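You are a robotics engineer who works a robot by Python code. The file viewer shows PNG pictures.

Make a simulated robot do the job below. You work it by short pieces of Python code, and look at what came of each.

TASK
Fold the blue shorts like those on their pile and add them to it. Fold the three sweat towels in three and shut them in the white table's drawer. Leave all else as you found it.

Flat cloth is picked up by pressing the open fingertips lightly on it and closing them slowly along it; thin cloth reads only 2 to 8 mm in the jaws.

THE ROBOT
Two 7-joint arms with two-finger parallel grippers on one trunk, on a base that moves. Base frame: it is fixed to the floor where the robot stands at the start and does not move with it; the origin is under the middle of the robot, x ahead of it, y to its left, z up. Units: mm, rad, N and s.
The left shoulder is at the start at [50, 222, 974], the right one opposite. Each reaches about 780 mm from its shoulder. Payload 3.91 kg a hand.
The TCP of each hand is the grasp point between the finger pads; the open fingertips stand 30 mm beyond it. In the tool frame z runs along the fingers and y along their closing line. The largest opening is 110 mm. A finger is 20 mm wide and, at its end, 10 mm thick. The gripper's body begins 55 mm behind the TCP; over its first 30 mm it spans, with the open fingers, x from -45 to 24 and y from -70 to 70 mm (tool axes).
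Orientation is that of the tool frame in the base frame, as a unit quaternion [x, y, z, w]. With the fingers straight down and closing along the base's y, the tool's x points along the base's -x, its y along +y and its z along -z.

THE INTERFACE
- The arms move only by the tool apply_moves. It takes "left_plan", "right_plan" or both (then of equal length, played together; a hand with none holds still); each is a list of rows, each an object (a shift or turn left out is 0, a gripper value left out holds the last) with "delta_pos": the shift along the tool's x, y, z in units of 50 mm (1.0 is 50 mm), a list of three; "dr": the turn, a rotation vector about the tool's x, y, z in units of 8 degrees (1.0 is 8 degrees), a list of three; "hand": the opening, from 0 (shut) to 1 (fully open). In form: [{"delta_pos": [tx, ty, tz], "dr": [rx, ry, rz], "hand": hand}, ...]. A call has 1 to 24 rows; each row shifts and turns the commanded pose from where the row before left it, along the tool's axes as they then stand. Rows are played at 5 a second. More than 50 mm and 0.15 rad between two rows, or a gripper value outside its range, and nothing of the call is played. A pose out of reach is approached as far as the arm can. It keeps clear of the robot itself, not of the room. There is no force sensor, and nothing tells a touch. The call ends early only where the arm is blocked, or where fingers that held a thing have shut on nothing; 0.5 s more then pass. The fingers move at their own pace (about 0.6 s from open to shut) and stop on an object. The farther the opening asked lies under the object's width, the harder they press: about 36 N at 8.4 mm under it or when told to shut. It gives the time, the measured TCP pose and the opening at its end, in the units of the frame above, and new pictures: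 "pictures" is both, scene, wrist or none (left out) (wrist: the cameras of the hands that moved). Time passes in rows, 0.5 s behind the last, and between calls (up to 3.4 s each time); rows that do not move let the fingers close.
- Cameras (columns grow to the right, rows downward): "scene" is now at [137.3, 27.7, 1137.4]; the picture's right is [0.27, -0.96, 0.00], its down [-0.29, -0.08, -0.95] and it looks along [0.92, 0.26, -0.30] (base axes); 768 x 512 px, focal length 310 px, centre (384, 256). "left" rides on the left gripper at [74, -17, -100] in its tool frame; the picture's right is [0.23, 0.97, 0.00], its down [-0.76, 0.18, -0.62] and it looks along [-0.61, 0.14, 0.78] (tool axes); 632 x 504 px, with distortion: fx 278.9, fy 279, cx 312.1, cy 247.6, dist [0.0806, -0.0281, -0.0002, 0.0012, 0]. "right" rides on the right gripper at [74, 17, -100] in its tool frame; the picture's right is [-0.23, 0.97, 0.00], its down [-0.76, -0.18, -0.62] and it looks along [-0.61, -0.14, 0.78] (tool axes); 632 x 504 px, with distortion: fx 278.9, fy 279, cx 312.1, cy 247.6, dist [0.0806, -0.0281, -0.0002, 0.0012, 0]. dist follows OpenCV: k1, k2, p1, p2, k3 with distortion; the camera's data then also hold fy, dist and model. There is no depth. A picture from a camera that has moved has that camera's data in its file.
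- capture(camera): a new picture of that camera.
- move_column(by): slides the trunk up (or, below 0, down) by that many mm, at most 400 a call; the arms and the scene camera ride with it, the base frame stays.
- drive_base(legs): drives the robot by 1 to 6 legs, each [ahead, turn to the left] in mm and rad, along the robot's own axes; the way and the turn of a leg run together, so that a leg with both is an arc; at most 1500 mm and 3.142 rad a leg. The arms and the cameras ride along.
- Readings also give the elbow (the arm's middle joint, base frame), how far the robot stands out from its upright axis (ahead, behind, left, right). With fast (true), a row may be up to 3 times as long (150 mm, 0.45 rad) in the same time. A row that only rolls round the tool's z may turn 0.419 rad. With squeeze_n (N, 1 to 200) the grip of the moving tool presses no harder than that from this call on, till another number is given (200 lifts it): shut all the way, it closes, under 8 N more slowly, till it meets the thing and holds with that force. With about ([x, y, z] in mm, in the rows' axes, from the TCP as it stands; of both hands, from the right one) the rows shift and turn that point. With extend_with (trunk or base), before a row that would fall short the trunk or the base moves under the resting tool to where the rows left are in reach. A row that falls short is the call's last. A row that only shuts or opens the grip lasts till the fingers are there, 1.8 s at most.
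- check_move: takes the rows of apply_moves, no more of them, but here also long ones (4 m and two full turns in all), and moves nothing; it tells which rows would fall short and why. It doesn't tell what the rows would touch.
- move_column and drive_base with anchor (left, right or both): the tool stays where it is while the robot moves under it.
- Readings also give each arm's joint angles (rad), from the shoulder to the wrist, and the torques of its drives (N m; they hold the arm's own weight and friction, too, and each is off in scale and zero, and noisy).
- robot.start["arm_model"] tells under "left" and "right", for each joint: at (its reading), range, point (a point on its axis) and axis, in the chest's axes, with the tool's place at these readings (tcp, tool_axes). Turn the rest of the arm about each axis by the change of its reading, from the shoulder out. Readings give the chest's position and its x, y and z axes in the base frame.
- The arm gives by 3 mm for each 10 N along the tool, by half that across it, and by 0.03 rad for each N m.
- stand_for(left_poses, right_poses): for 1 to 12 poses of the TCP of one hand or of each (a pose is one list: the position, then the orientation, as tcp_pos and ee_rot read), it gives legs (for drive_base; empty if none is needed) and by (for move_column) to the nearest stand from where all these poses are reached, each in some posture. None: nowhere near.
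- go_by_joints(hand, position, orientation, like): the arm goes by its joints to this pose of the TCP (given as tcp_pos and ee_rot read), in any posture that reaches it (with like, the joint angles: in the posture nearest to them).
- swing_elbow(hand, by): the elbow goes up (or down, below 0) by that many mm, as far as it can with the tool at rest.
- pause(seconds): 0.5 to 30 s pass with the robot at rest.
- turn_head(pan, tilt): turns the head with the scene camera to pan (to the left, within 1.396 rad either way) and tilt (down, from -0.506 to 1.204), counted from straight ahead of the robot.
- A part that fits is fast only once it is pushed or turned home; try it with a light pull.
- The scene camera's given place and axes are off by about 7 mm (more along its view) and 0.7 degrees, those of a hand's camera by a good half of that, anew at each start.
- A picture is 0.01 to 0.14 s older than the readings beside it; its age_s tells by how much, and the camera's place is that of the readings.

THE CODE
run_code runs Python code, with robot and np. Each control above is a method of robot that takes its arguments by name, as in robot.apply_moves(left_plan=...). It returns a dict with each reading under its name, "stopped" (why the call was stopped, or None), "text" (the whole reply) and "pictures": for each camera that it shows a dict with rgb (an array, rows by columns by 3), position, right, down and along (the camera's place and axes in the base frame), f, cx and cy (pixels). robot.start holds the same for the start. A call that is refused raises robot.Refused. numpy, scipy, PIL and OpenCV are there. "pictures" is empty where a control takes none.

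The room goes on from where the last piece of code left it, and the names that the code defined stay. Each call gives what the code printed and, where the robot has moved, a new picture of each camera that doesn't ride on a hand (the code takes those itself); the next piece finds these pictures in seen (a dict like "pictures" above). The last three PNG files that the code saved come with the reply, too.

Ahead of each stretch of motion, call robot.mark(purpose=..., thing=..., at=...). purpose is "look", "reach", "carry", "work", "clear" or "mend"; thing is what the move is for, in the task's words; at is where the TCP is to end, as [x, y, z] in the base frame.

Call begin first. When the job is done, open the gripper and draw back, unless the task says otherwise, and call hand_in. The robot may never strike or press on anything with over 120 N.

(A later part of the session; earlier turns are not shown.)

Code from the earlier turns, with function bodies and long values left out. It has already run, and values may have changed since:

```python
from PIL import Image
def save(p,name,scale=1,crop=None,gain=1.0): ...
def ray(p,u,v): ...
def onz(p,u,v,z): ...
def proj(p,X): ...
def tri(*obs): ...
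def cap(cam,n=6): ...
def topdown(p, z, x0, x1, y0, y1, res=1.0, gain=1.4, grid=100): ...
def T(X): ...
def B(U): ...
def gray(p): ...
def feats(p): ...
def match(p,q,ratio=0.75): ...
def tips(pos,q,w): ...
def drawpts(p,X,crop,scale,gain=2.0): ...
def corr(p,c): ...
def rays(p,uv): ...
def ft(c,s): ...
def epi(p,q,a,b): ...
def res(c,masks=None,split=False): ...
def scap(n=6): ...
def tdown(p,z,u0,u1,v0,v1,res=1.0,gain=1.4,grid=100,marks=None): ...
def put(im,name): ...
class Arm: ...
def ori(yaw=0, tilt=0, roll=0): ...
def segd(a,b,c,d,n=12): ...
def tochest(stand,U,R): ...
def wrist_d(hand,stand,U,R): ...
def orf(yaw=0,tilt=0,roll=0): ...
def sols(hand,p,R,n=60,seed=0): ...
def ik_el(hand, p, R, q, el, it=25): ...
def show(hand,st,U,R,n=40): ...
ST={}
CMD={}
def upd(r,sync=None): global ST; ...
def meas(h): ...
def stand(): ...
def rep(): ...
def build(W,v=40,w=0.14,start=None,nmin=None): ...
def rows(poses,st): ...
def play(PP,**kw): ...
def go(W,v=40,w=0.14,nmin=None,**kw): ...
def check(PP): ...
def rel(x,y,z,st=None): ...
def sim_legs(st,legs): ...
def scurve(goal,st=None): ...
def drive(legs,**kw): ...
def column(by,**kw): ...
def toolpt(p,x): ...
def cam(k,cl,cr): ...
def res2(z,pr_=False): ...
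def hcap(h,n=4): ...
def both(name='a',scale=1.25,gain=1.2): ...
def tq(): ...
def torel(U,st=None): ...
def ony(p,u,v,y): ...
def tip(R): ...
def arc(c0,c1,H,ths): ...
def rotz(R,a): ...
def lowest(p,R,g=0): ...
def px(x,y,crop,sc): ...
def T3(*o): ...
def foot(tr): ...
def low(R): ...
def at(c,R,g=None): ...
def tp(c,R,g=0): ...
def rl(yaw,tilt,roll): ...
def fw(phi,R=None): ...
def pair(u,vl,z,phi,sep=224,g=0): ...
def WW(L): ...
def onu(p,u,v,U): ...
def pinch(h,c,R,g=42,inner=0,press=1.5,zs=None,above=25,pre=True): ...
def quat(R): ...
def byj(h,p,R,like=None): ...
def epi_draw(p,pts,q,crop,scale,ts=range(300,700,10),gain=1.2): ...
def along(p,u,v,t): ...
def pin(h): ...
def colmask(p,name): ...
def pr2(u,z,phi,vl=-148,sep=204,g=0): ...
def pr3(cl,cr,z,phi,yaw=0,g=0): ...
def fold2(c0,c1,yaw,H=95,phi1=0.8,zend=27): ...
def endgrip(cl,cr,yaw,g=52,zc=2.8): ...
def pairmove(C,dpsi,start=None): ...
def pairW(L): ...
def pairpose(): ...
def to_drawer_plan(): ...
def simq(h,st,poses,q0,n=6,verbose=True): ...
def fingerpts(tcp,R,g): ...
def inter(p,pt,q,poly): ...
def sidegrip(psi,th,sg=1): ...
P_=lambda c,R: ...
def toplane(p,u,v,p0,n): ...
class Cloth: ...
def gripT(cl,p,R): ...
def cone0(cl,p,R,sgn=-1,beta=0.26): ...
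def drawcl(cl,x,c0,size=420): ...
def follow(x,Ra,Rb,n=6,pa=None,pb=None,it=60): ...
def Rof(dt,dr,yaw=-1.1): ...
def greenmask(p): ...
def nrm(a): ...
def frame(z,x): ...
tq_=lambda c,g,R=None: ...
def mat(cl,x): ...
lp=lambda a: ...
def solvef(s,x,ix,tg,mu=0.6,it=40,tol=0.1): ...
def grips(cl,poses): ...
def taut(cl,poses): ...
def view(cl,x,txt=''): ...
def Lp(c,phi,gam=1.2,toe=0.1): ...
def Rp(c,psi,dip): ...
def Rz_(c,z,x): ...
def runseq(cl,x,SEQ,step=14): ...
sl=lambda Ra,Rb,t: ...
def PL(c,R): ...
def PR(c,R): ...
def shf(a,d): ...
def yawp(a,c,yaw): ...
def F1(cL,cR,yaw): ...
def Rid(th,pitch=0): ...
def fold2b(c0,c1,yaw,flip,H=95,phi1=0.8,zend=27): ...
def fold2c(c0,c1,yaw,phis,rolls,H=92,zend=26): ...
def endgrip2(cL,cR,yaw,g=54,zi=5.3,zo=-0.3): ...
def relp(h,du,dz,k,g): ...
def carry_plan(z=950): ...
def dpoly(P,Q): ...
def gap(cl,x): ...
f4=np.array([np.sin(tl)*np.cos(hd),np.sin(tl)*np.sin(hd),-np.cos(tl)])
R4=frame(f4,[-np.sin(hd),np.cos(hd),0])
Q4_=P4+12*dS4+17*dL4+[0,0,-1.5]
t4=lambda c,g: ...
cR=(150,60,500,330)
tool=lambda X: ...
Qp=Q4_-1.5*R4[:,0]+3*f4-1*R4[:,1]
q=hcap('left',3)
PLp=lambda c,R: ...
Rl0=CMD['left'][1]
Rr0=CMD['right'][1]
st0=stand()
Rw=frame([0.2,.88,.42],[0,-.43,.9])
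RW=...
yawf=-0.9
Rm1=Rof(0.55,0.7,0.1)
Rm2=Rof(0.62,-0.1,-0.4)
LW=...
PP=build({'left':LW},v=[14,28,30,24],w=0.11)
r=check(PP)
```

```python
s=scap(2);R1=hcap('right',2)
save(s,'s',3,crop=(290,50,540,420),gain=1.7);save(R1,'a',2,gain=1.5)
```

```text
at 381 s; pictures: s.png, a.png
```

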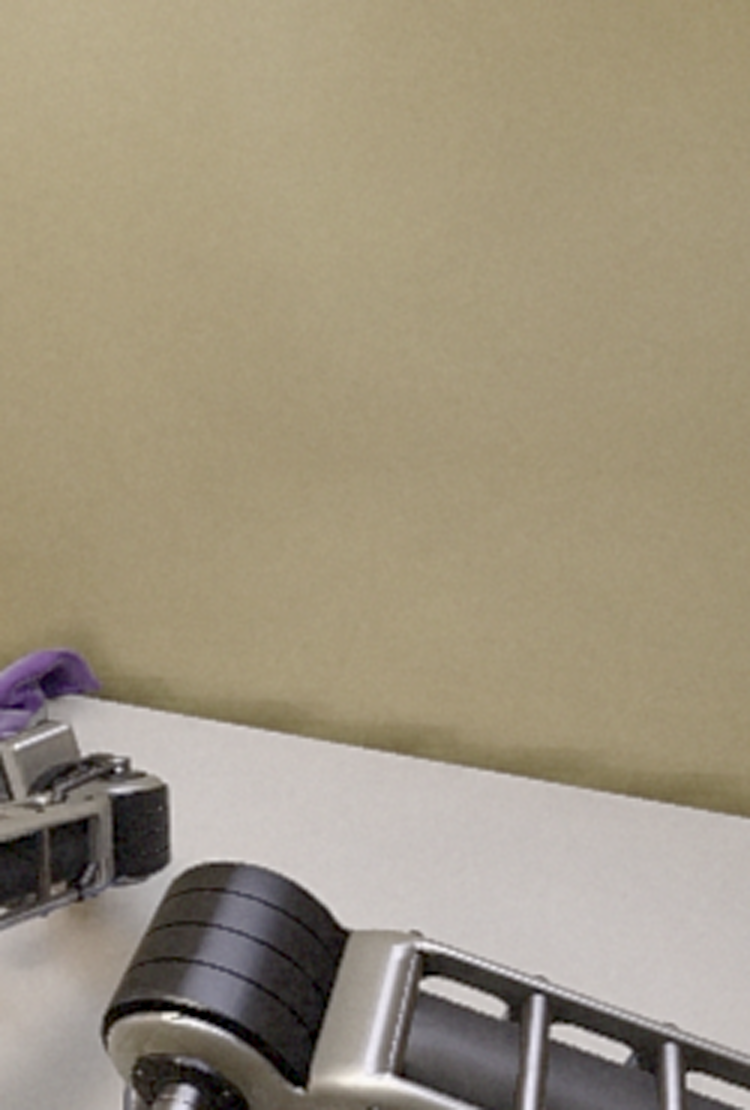

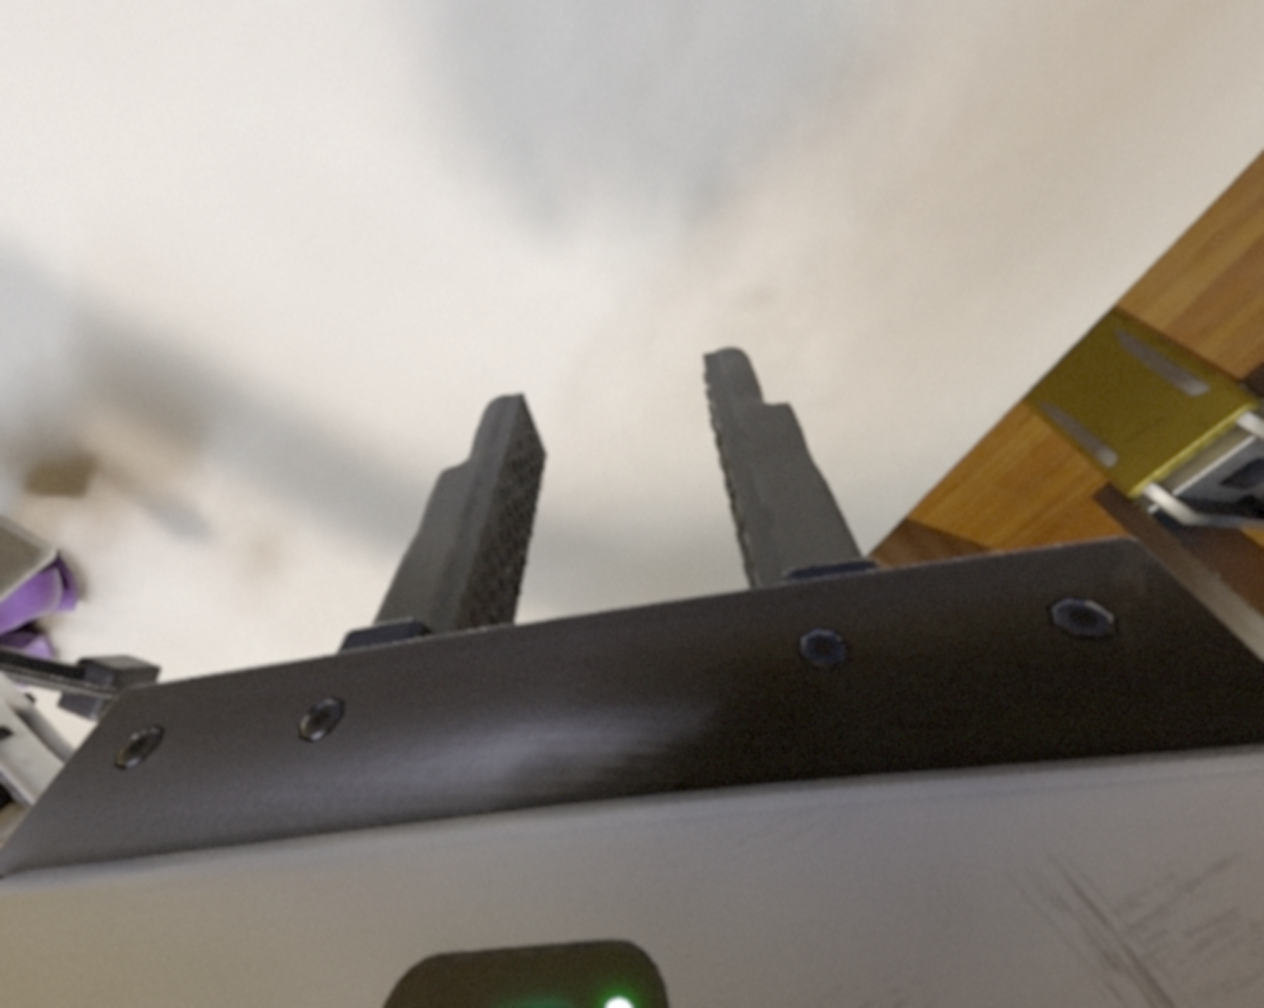

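```python
Rw=frame([0.0,.9,.42],[0,-.43,.9])
RW=[(np.array([915,-185,940.]),sl(Rr0,orf(0.5,0.45),0.3),42),(np.array([985,-310,1000.]),orf(0.7,0.5),42),(np.array([1020,-360,1060.]),orf(1.6,1.15),42),(np.array([1015,-365,1085.]),Rw,42)]
simq('right',st0,[w[:2] for w in RW],ST['right_joint angles'],n=14)
PP=build({'left':LW,'right':RW},v=[14,28,30,24],w=0.135);r=check(PP)
print(min(np.linalg.norm(a[0]-b[0]) for a,b in zip(PP['left'],PP['right'])))
```

```text
right [ 915. -185.  940.] q [ 1.19  0.09 -1.46  1.79 -2.15  1.67  2.17] err 0.000 el [ 328. -228. -108.] wd 399
  right [ 985. -310. 1000.] q [ 1.41  0.67 -1.5   2.05 -2.01  1.21  0.71] err 0.000 el [ 293. -392.  -37.] wd 337
  right [1020. -360. 1060.] q [ 1.11  0.85 -1.1   1.59 -0.85  1.08 -1.19] err 0.000 el [ 241. -435.  -85.] wd 438
  right [1015. -365. 1085.] q [ 0.63  0.66 -0.72  1.44 -0.24  1.16 -1.74] err 0.000 el [ 205. -394. -189.] wd 466
29 rows: every row is in reach
358.6603254301108
at 381 s; pictures: scene
```

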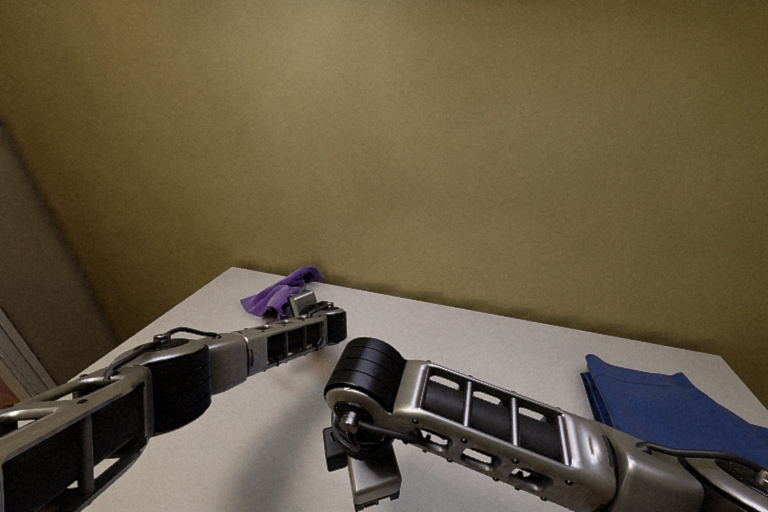

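```python
robot.mark(purpose='carry',thing='purple sweat towel',at=B(LW[-1][0]).tolist())
play(PP);rep()
```

```text
t 387.5 stopped None stand [ 549.83 -249.02   -0.02 1197.3 ]
  left [1064.  -112.7 1334.5] err [ 1.4 -0.5 -0.5] rot err 0.005 grip 2.7 q [ 1.43  1.07 -0.99  2.01  1.2  -0.36  1.17] el [ 768.  224. 1186.]
  right [1014.6 -365.1 1085.7] err [-0.4 -0.1  0.7] rot err 0.002 grip 43.2 q [ 0.62  0.67 -0.73  1.47 -0.23  1.15 -1.74] el [ 748. -649. 1010.]
at 388 s; pictures: scene
```

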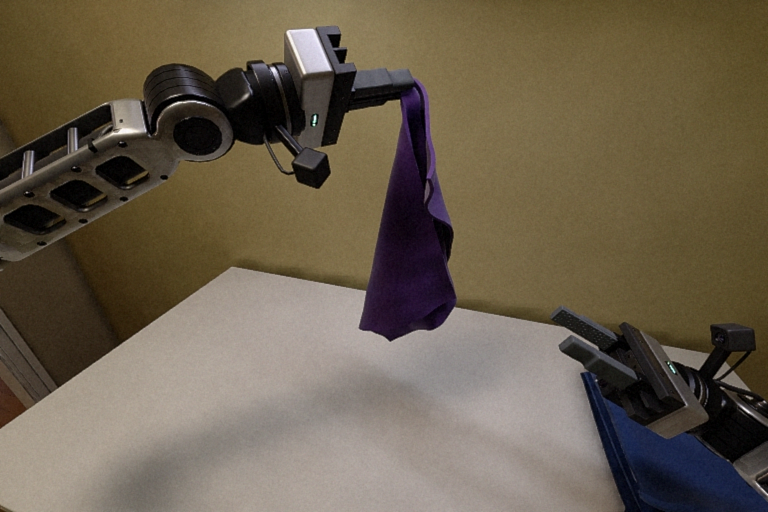

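```python
s=scap(2);R1=hcap('right',2)
save(s,'s',3,crop=(290,50,540,420),gain=1.7);save(R1,'a',2,gain=1.5)
```

```text
at 389 s; pictures: s.png, a.png
```

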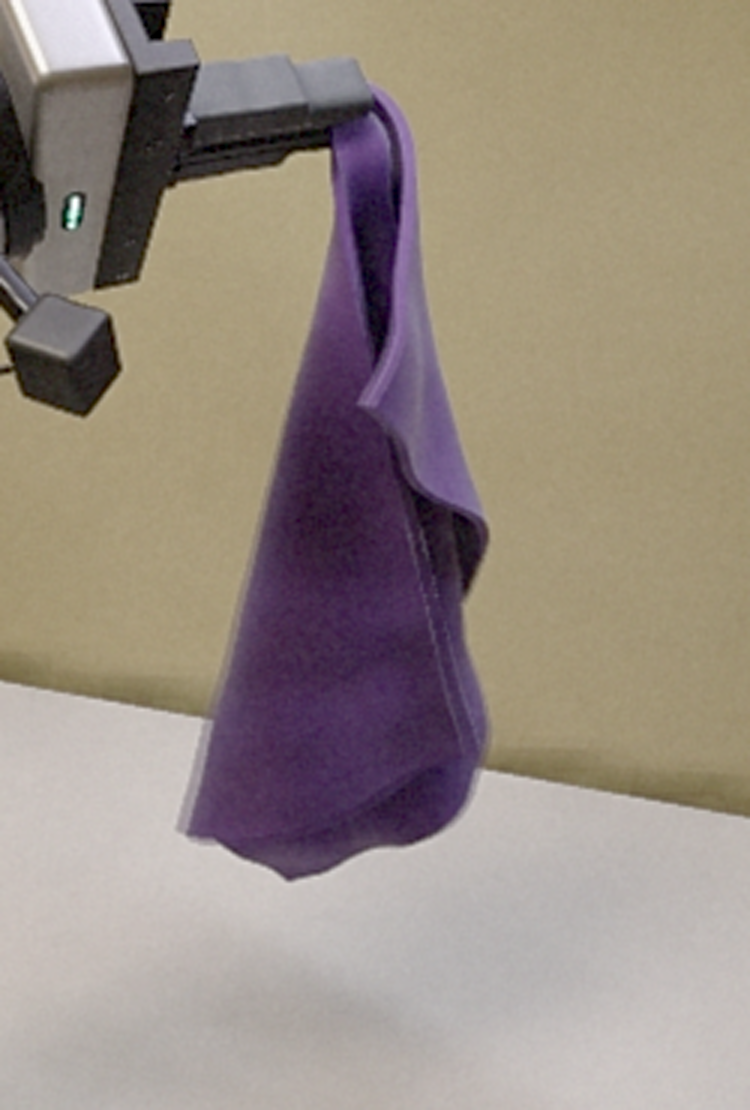

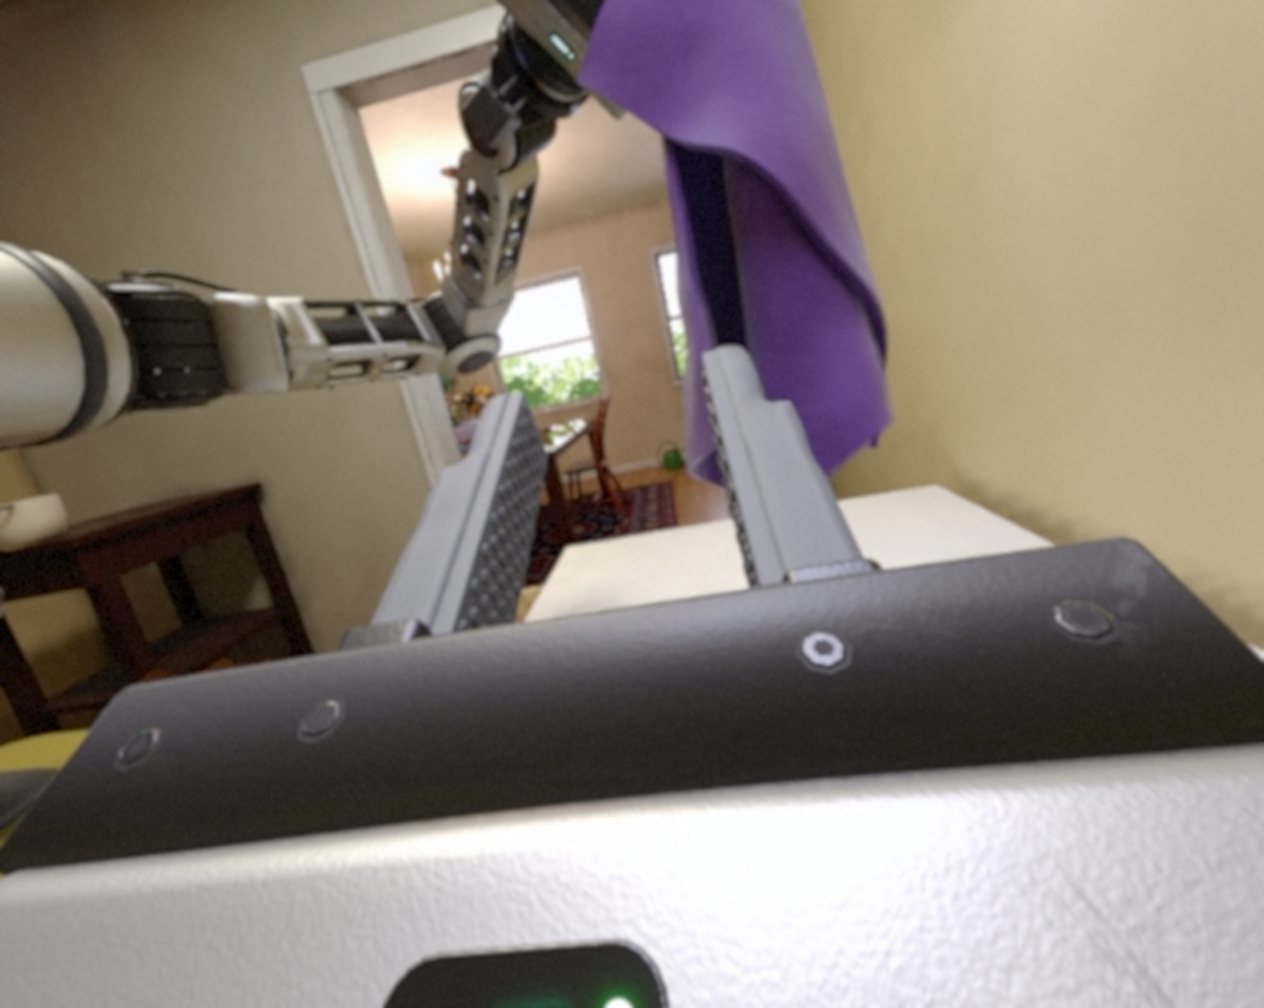

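```python
s=scap(4);R1=hcap('right',4);La=hcap('left',3);S7=s
cF=(345,60,475,360);cG=(260,0,470,270)
save(s,'s',4.5,crop=cF,gain=2.2);save(R1,'a',4.5,crop=cG,gain=1.9);save(La,'b',2,gain=1.7)
```

```text
at 394 s; pictures: s.png, a.png, b.png
```

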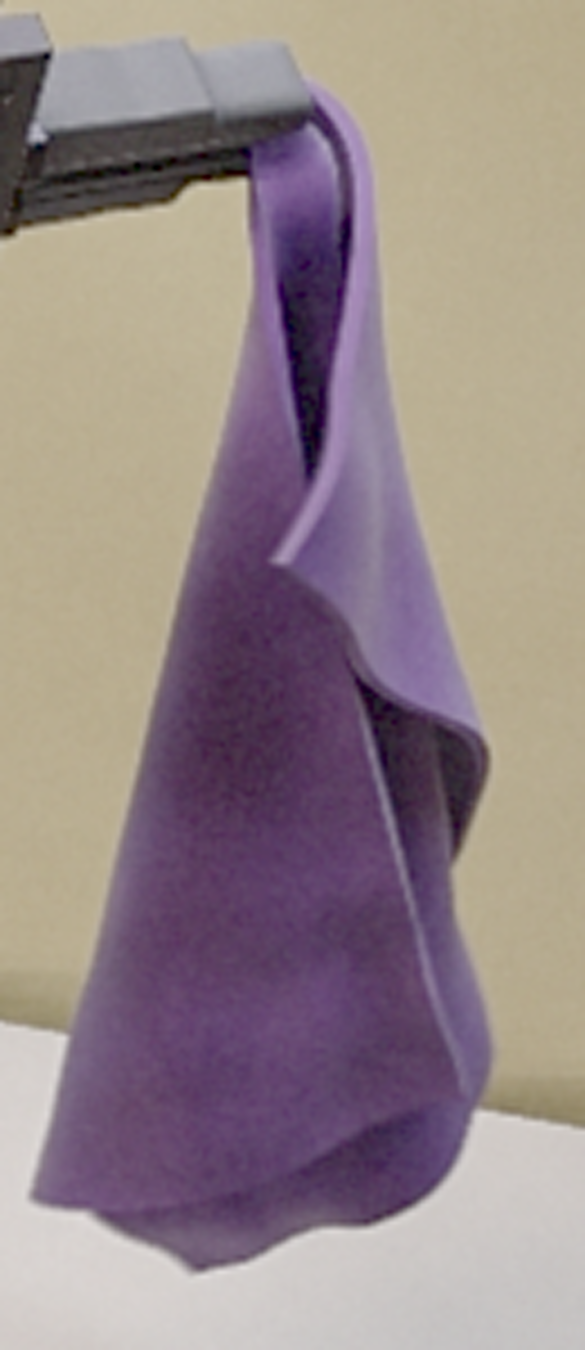

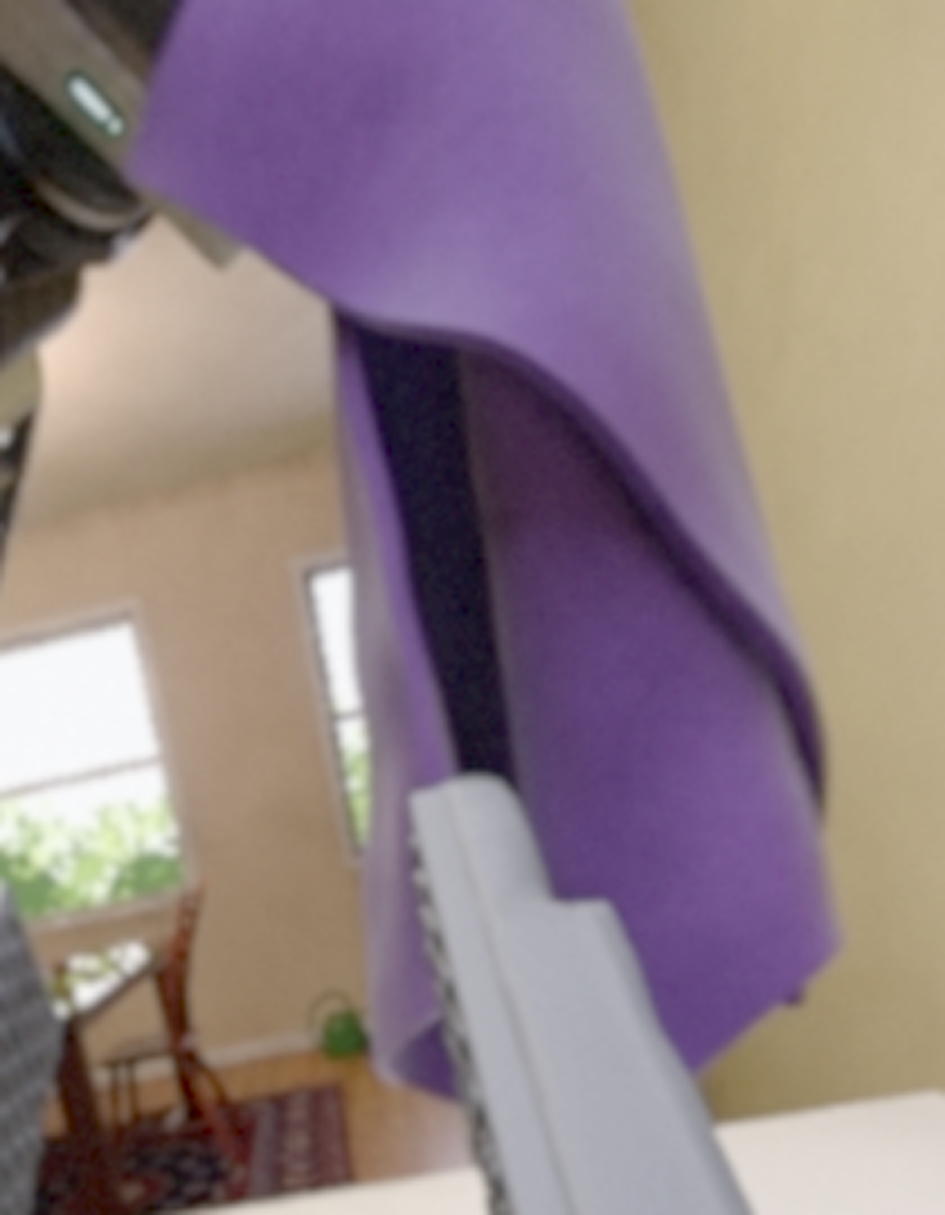

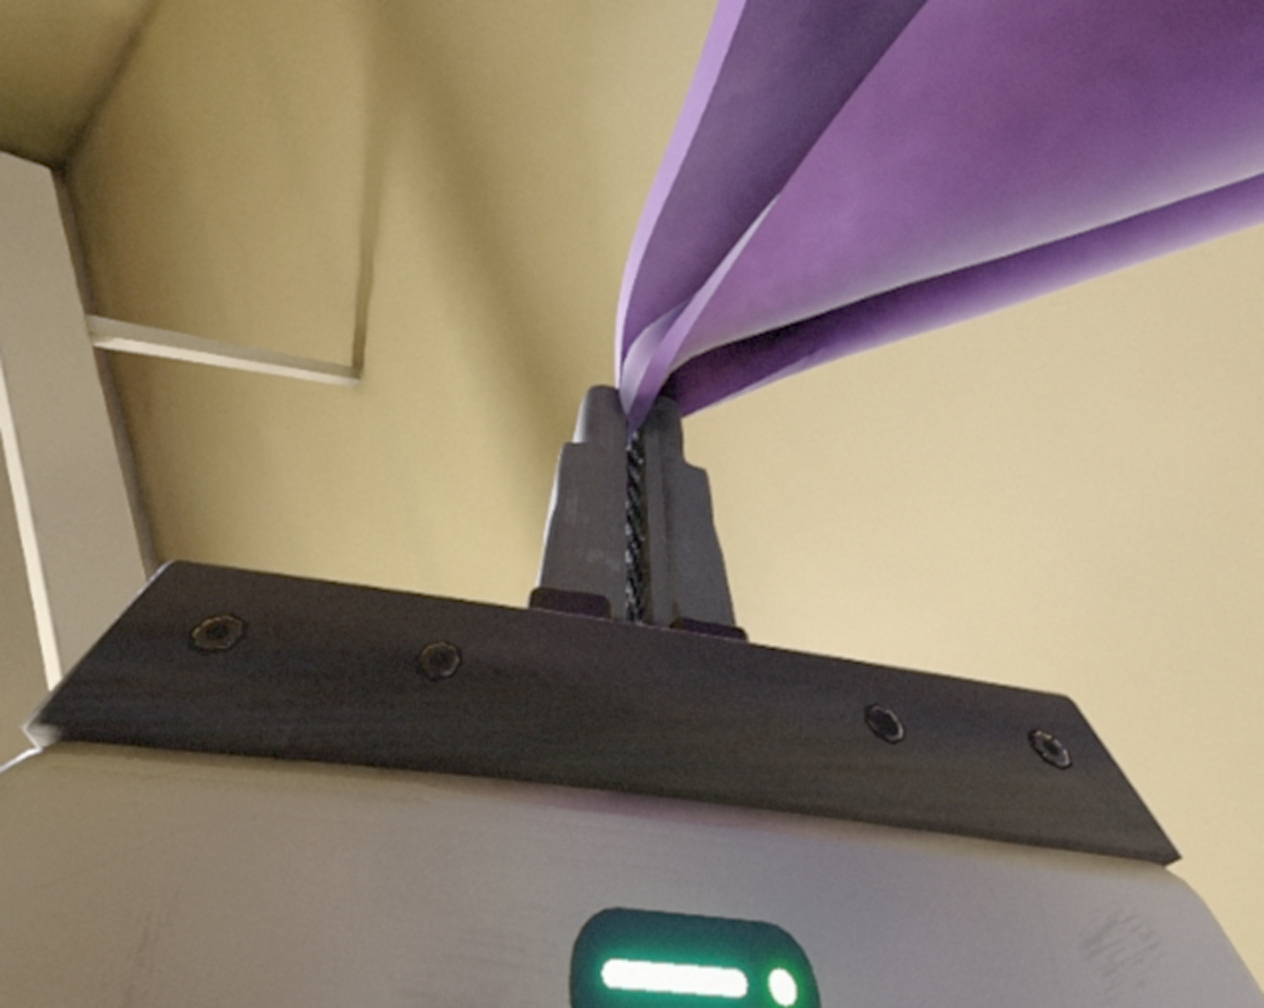

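```python
E1,e=T3((s,*px(277,560,cF,4.5)),(R1,*px(128,172,cG,4.5)));print('E1',E1,e)
polyS=[px(*q,cF,4.5) for q in[(277,560),(310,515),(335,450),(345,350),(362,220)]]
for pt in[(150,90),(183,3)]: print('long',inter(R1,px(*pt,cG,4.5),s,polyS))
polyS=[px(*q,cF,4.5) for q in[(277,560),(310,585),(345,625),(365,675),(410,708),(470,730),(490,765),(475,820),(455,865)]]
for pt in[(190,215),(260,258),(340,308),(420,328),(520,355),(640,475),(790,660)]: print('short',inter(R1,px(*pt,cG,4.5),s,polyS))
polyS=[px(*q,cF,4.5) for q in[(270,280),(305,480),(355,670),(410,900),(465,1095)]]
for pt in[(350,330),(400,520),(450,760)]: print('other edge',inter(R1,px(*pt,cG,4.5),s,polyS))
print(pin('left'))
```

```text
E1 [1006.5 -154.3 1245.9] [0.6 0.6]
long (array([1014.7, -160.2, 1255.7]), 0.08)
long (array([1024.7, -162.8, 1267. ]), 0.02)
short (array([1018.6, -169.5, 1228.6]), 0.02)
short (array([1031.4, -171. , 1217.1]), 0.0)
short (array([1045.7, -180.7, 1201.3]), 0.0)
short (array([1060.7, -182.2, 1193.6]), 0.02)
short (array([1076.5, -200.4, 1179.5]), 0.04)
short (array([1095.3, -202.7, 1153.5]), 0.04)
short (array([1121.9, -195.8, 1115.1]), 0.91)
other edge (array([1047.3, -171.1, 1199.5]), 0.42)
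other edge (array([1051.3, -181.7, 1160.6]), 0.48)
other edge (array([1052.8, -198.3, 1110.3]), 0.32)
[1082.08 -132.13 1338.36]
at 394 s; pictures: none, as the robot has not moved
```

```python
dL1=nrm([.62,-.29,.73]);dS1=nrm([.6,-.4,-.68]);n1=nrm(np.cross(dL1,dS1))
f5=nrm(0.925*dL1-0.38*dS1-0.0*n1);f5=nrm(f5+0.12*n1);R5r=frame(f5,dS1)
Q6=E1+13*dS1+21*dL1
t5=lambda c,g:(np.array(c,float)-30*f5,R5r,g)
def mir(R): M=np.diag([1,-1,1.]);return M@R@M
RH=mir(Rof(0.75,-0.55,-0.9))
def handpts(p,R,h):
    P=[[x,y,z] for x in(-45,-10,24) for y in(-70,-35,0,35,70) for z in(-55,-85,-110)]+[[-72,y,z] for y in(-18,18) for z in(-65,-105)]+[[82+a,(-17 if h=='left' else 17)+b,-110+c] for a in(-20,20) for b in(-20,20) for c in(-20,20)]+[[0,0,z] for z in(30,0,-30)]+[[38*np.cos(a),38*np.sin(a),z] for a in np.arange(0,6.2,.8) for z in(-140,-190)]
    return p+np.array(P)@R.T
def clear(a,b): return np.linalg.norm(handpts(a[0],a[1],'left')[:,None]-handpts(b[0],b[1],'right')[None],axis=2).min().round()
W={'right':[(np.array([985,-250,1130.]),sl(CMD['right'][1],R5r,0.55),38),t5(Q6-48*f5,34)]}
PP=build(W,v=24,w=0.13);print([clear(CMD['left'],b) for b in PP['right'][::2]],clear(CMD['left'],t5(Q6,0)))
simq('right',stand(),[w[:2] for w in W['right']]+[t5(Q6,0)[:2],PLp((1012,-280,1300),sl(R5r,RH,0.55))[:2],PLp((1075,-305,1338),RH)[:2]],ST['right_joint angles'],n=12)
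r=check(PP)
```

```text
[np.float64(268.0), np.float64(235.0), np.float64(204.0), np.float64(175.0), np.float64(147.0), np.float64(121.0), np.float64(98.0)] 63.0
  right [ 985. -250. 1130.] q [ 0.5   0.18 -0.78  1.44  0.15  1.12 -1.54] err 0.001 el [ 204. -262. -252.] wd 467
  right [ 996. -165. 1181.] q [ 0.44 -0.31 -0.78  1.32  0.46  1.06 -1.43] err 0.001 el [ 181. -119. -247.] wd 487
  right [1015. -165. 1225.] q [ 0.52 -0.35 -0.73  1.33  0.49  0.95 -1.45] err 0.000 el [ 200. -109. -232.] wd 485
  right [ 992. -287. 1287.] q [ 0.51  0.03 -0.59  2.3   2.68  0.71 -2.53] err 0.001 el [ 209. -219. -252.] wd 276
  right [1058. -322. 1333.] q [ 2.18  0.88 -1.95  2.03  2.74  0.37 -0.25] err 0.001 el [ 222. -439.  110.] wd 344
14 rows: every row is in reach
at 394 s; pictures: scene
```

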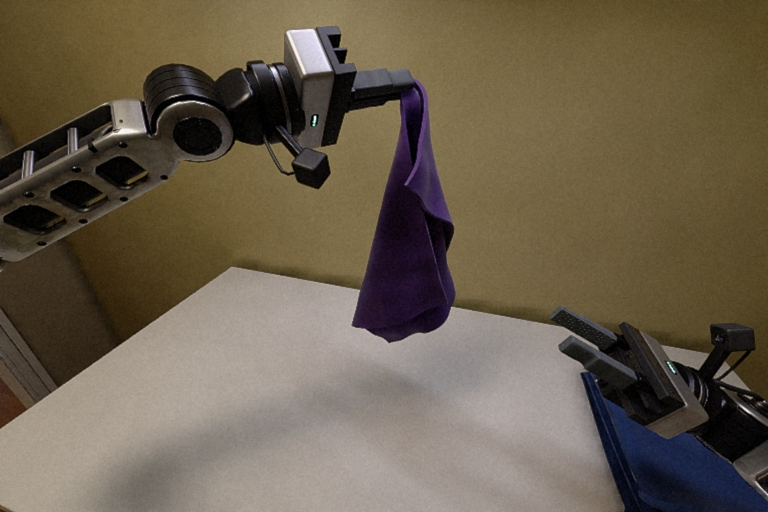

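```python
import inspect
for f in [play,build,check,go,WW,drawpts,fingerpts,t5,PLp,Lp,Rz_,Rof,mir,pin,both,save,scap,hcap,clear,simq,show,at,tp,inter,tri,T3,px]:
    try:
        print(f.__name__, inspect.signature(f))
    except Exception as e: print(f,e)
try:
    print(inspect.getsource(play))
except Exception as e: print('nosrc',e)
print(type(PP), {k:len(v) for k,v in PP.items()} if isinstance(PP,dict) else len(PP))
print(Q6,f5,R5r)
s=scap(3); save(s,'s.png',2)
```

```text
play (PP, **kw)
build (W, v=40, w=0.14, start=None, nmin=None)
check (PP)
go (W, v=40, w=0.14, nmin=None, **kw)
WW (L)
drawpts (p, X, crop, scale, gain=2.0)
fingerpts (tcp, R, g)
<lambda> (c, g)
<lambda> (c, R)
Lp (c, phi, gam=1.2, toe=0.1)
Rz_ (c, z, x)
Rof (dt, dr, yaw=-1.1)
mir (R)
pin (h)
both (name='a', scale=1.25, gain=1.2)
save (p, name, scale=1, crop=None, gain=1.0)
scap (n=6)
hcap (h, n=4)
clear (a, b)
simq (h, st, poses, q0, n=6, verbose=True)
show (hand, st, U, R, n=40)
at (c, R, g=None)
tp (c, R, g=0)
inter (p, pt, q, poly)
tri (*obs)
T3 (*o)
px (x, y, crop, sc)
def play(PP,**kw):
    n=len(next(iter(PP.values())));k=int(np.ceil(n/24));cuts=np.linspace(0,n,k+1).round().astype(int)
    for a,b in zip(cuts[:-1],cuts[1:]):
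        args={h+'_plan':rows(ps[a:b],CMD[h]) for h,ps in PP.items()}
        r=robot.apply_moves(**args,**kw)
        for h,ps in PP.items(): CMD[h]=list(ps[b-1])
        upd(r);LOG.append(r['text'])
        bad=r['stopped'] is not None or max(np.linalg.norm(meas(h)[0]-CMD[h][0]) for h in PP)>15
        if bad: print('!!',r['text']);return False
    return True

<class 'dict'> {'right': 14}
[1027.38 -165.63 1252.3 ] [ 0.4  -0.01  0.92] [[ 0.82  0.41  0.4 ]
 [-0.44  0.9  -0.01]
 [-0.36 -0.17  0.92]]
at 394 s; pictures: s.png.png
```

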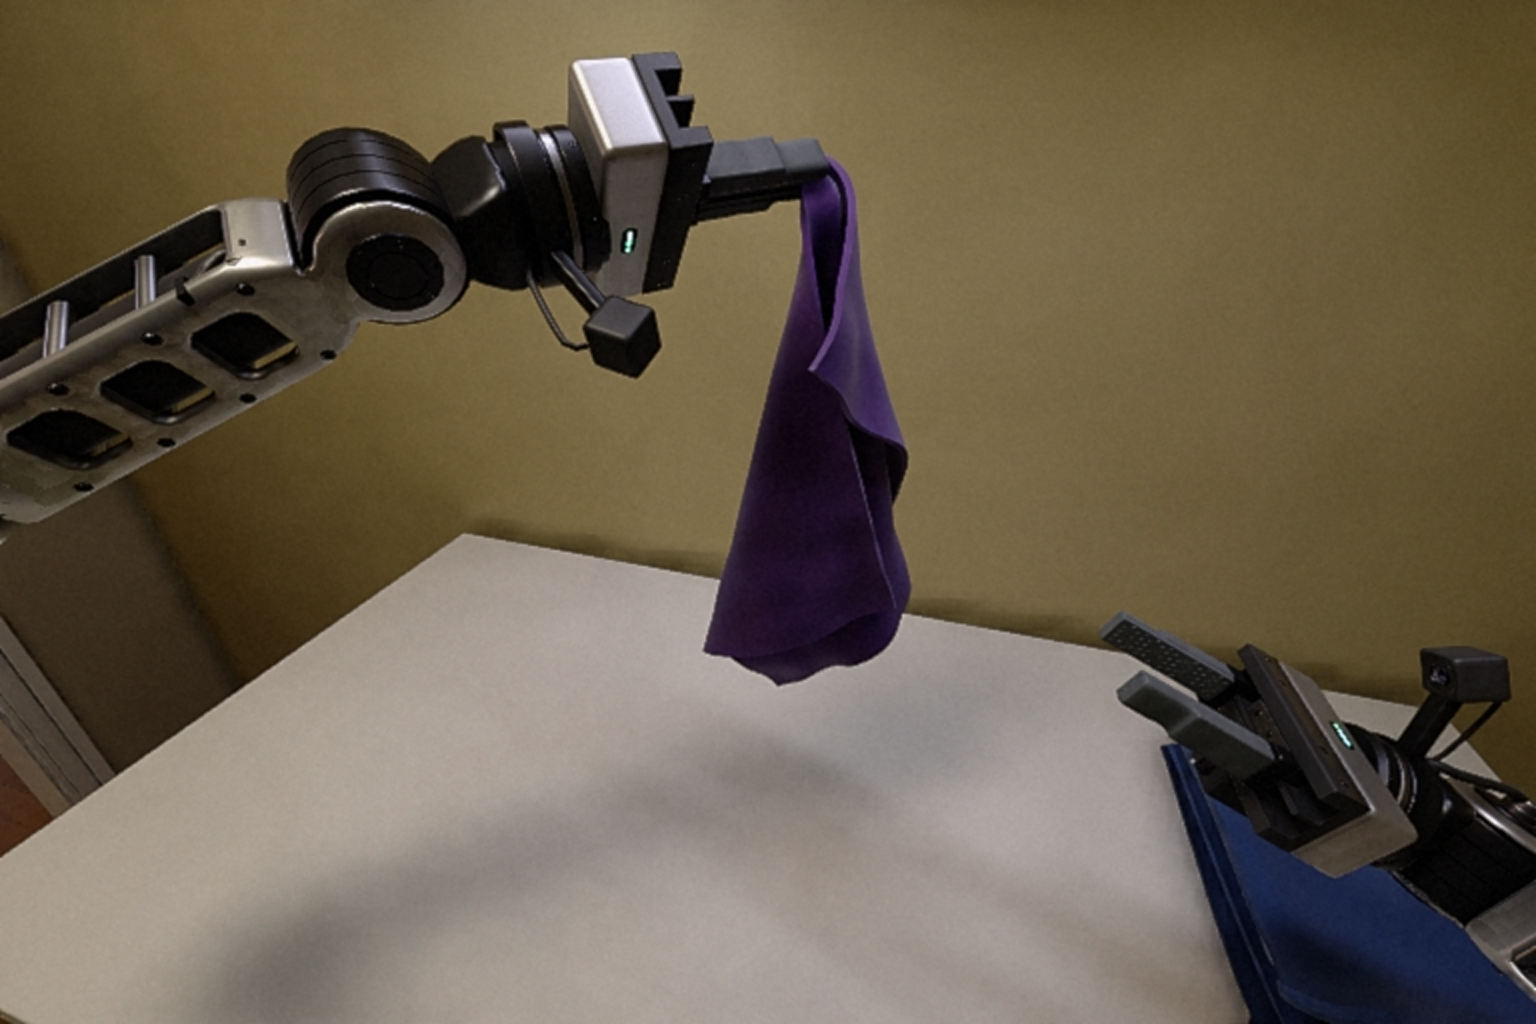

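```python
robot.mark(purpose='reach',thing='purple sweat towel (corner)',at=B(t5(Q6,30)[0]).tolist())
play(PP);rep()
s=scap(3);r=hcap('right');l=hcap('left')
X=np.vstack([fingerpts(*t5(Q6,30)),B(E1)])
a=drawpts(s,X,(330,60,530,300),3);b=drawpts(r,X,(100,100,532,460),2)
Image.fromarray(np.hstack([a,b])).save('a.png');save(l,'l',1.5,gain=1.5)
```

```text
t 397.8 stopped None stand [ 549.83 -249.02   -0.02 1197.7 ]
  left [1064.2 -113.3 1334.9] err [ 1.5 -1.1 -0.1] rot err 0.004 grip 2.7 q [ 1.43  1.07 -0.99  2.01  1.2  -0.36  1.17] el [ 768.  223. 1186.]
  right [ 996.2 -164.7 1180.6] err [-0.1  0.1 -0.2] rot err 0.004 grip 34.2 q [ 0.49 -0.25 -0.88  1.33  0.61  1.1  -1.52] el [ 746. -387.  952.]
at 398 s; pictures: scene, a.png, l.png
```

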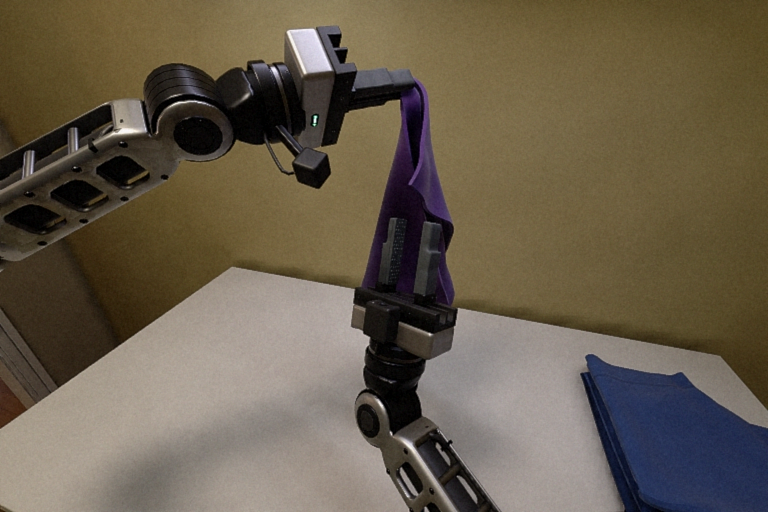

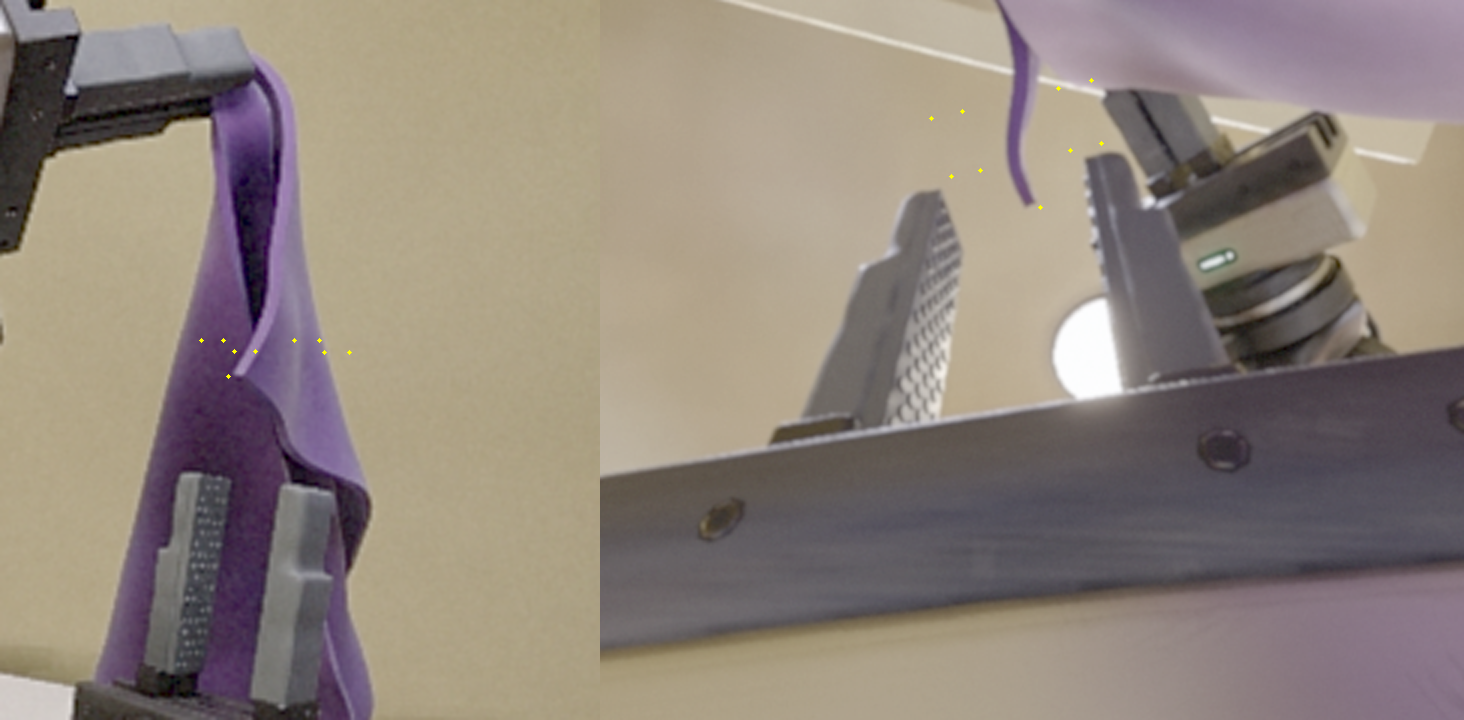

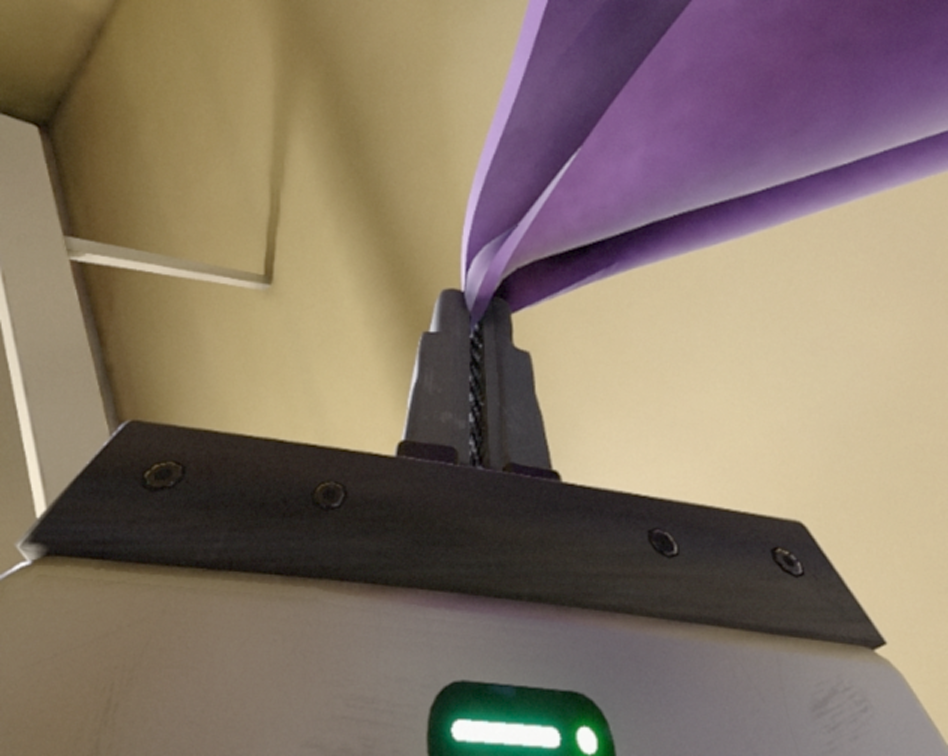

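```python
go({'right':[t5(Q6,30)]},v=14)
s=scap(2);r=hcap('right')
a=drawpts(s,X,(330,60,530,300),3);b=drawpts(r,X,(100,100,532,460),2)
Image.fromarray(np.hstack([a,b])).save('a.png');rep()
```

```text
t 399.1 stopped None stand [ 549.83 -249.02   -0.02 1197.7 ]
  left [1064.3 -113.2 1334.9] err [ 1.6 -1.  -0.1] rot err 0.004 grip 2.7 q [ 1.43  1.07 -0.99  2.01  1.2  -0.36  1.17] el [ 768.  223. 1186.]
  right [1015.4 -165.2 1225.1] err [-0.   0.1  0.3] rot err 0.004 grip 31.2 q [ 0.57 -0.28 -0.81  1.35  0.63  0.99 -1.53] el [ 764. -377.  968.]
at 400 s; pictures: scene, a.png
```

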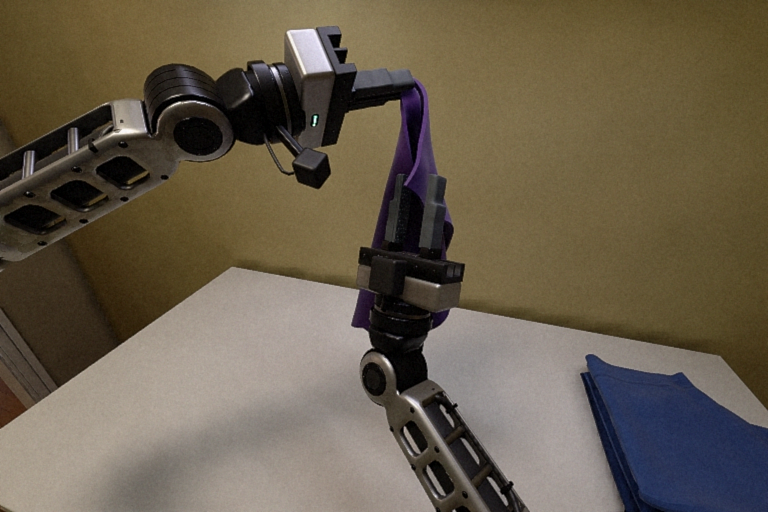

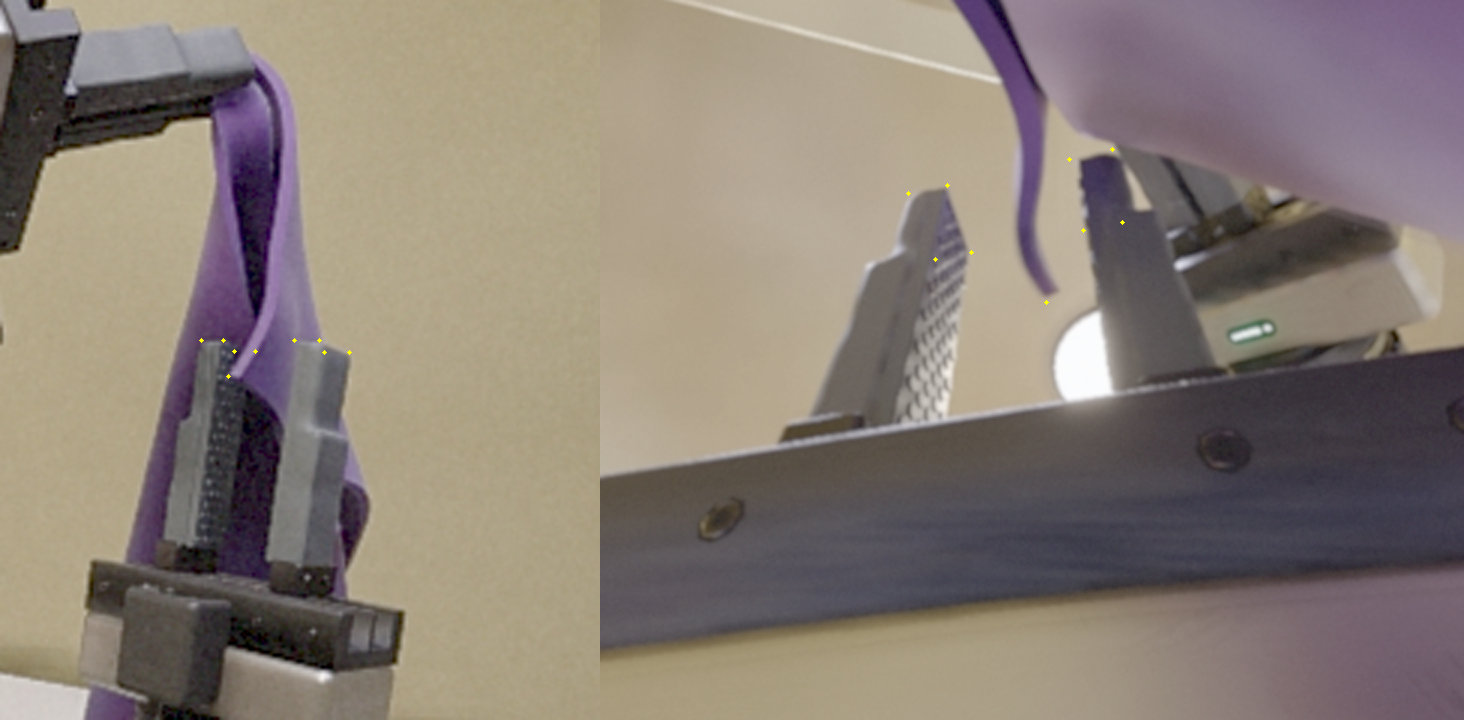

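```python
go({'right':[t5(Q6,0)]},nmin=1)
s=scap(2);r=hcap('right')
a=drawpts(s,X[-1:],(330,60,530,300),3);b=drawpts(r,X[-1:],(100,100,532,460),2)
Image.fromarray(np.hstack([a,b])).save('a.png');rep()
```

```text
t 400.4 stopped None stand [ 549.83 -249.02   -0.02 1197.7 ]
  left [1064.3 -113.1 1334.7] err [ 1.6 -0.9 -0.3] rot err 0.004 grip 2.7 q [ 1.43  1.07 -0.99  2.01  1.2  -0.36  1.17] el [ 768.  223. 1186.]
  right [1015.3 -165.3 1224.6] err [-0.1  0.  -0.2] rot err 0.002 grip 2.7 q [ 0.56 -0.28 -0.81  1.35  0.63  0.99 -1.53] el [ 764. -377.  967.]
at 401 s; pictures: scene, a.png
```

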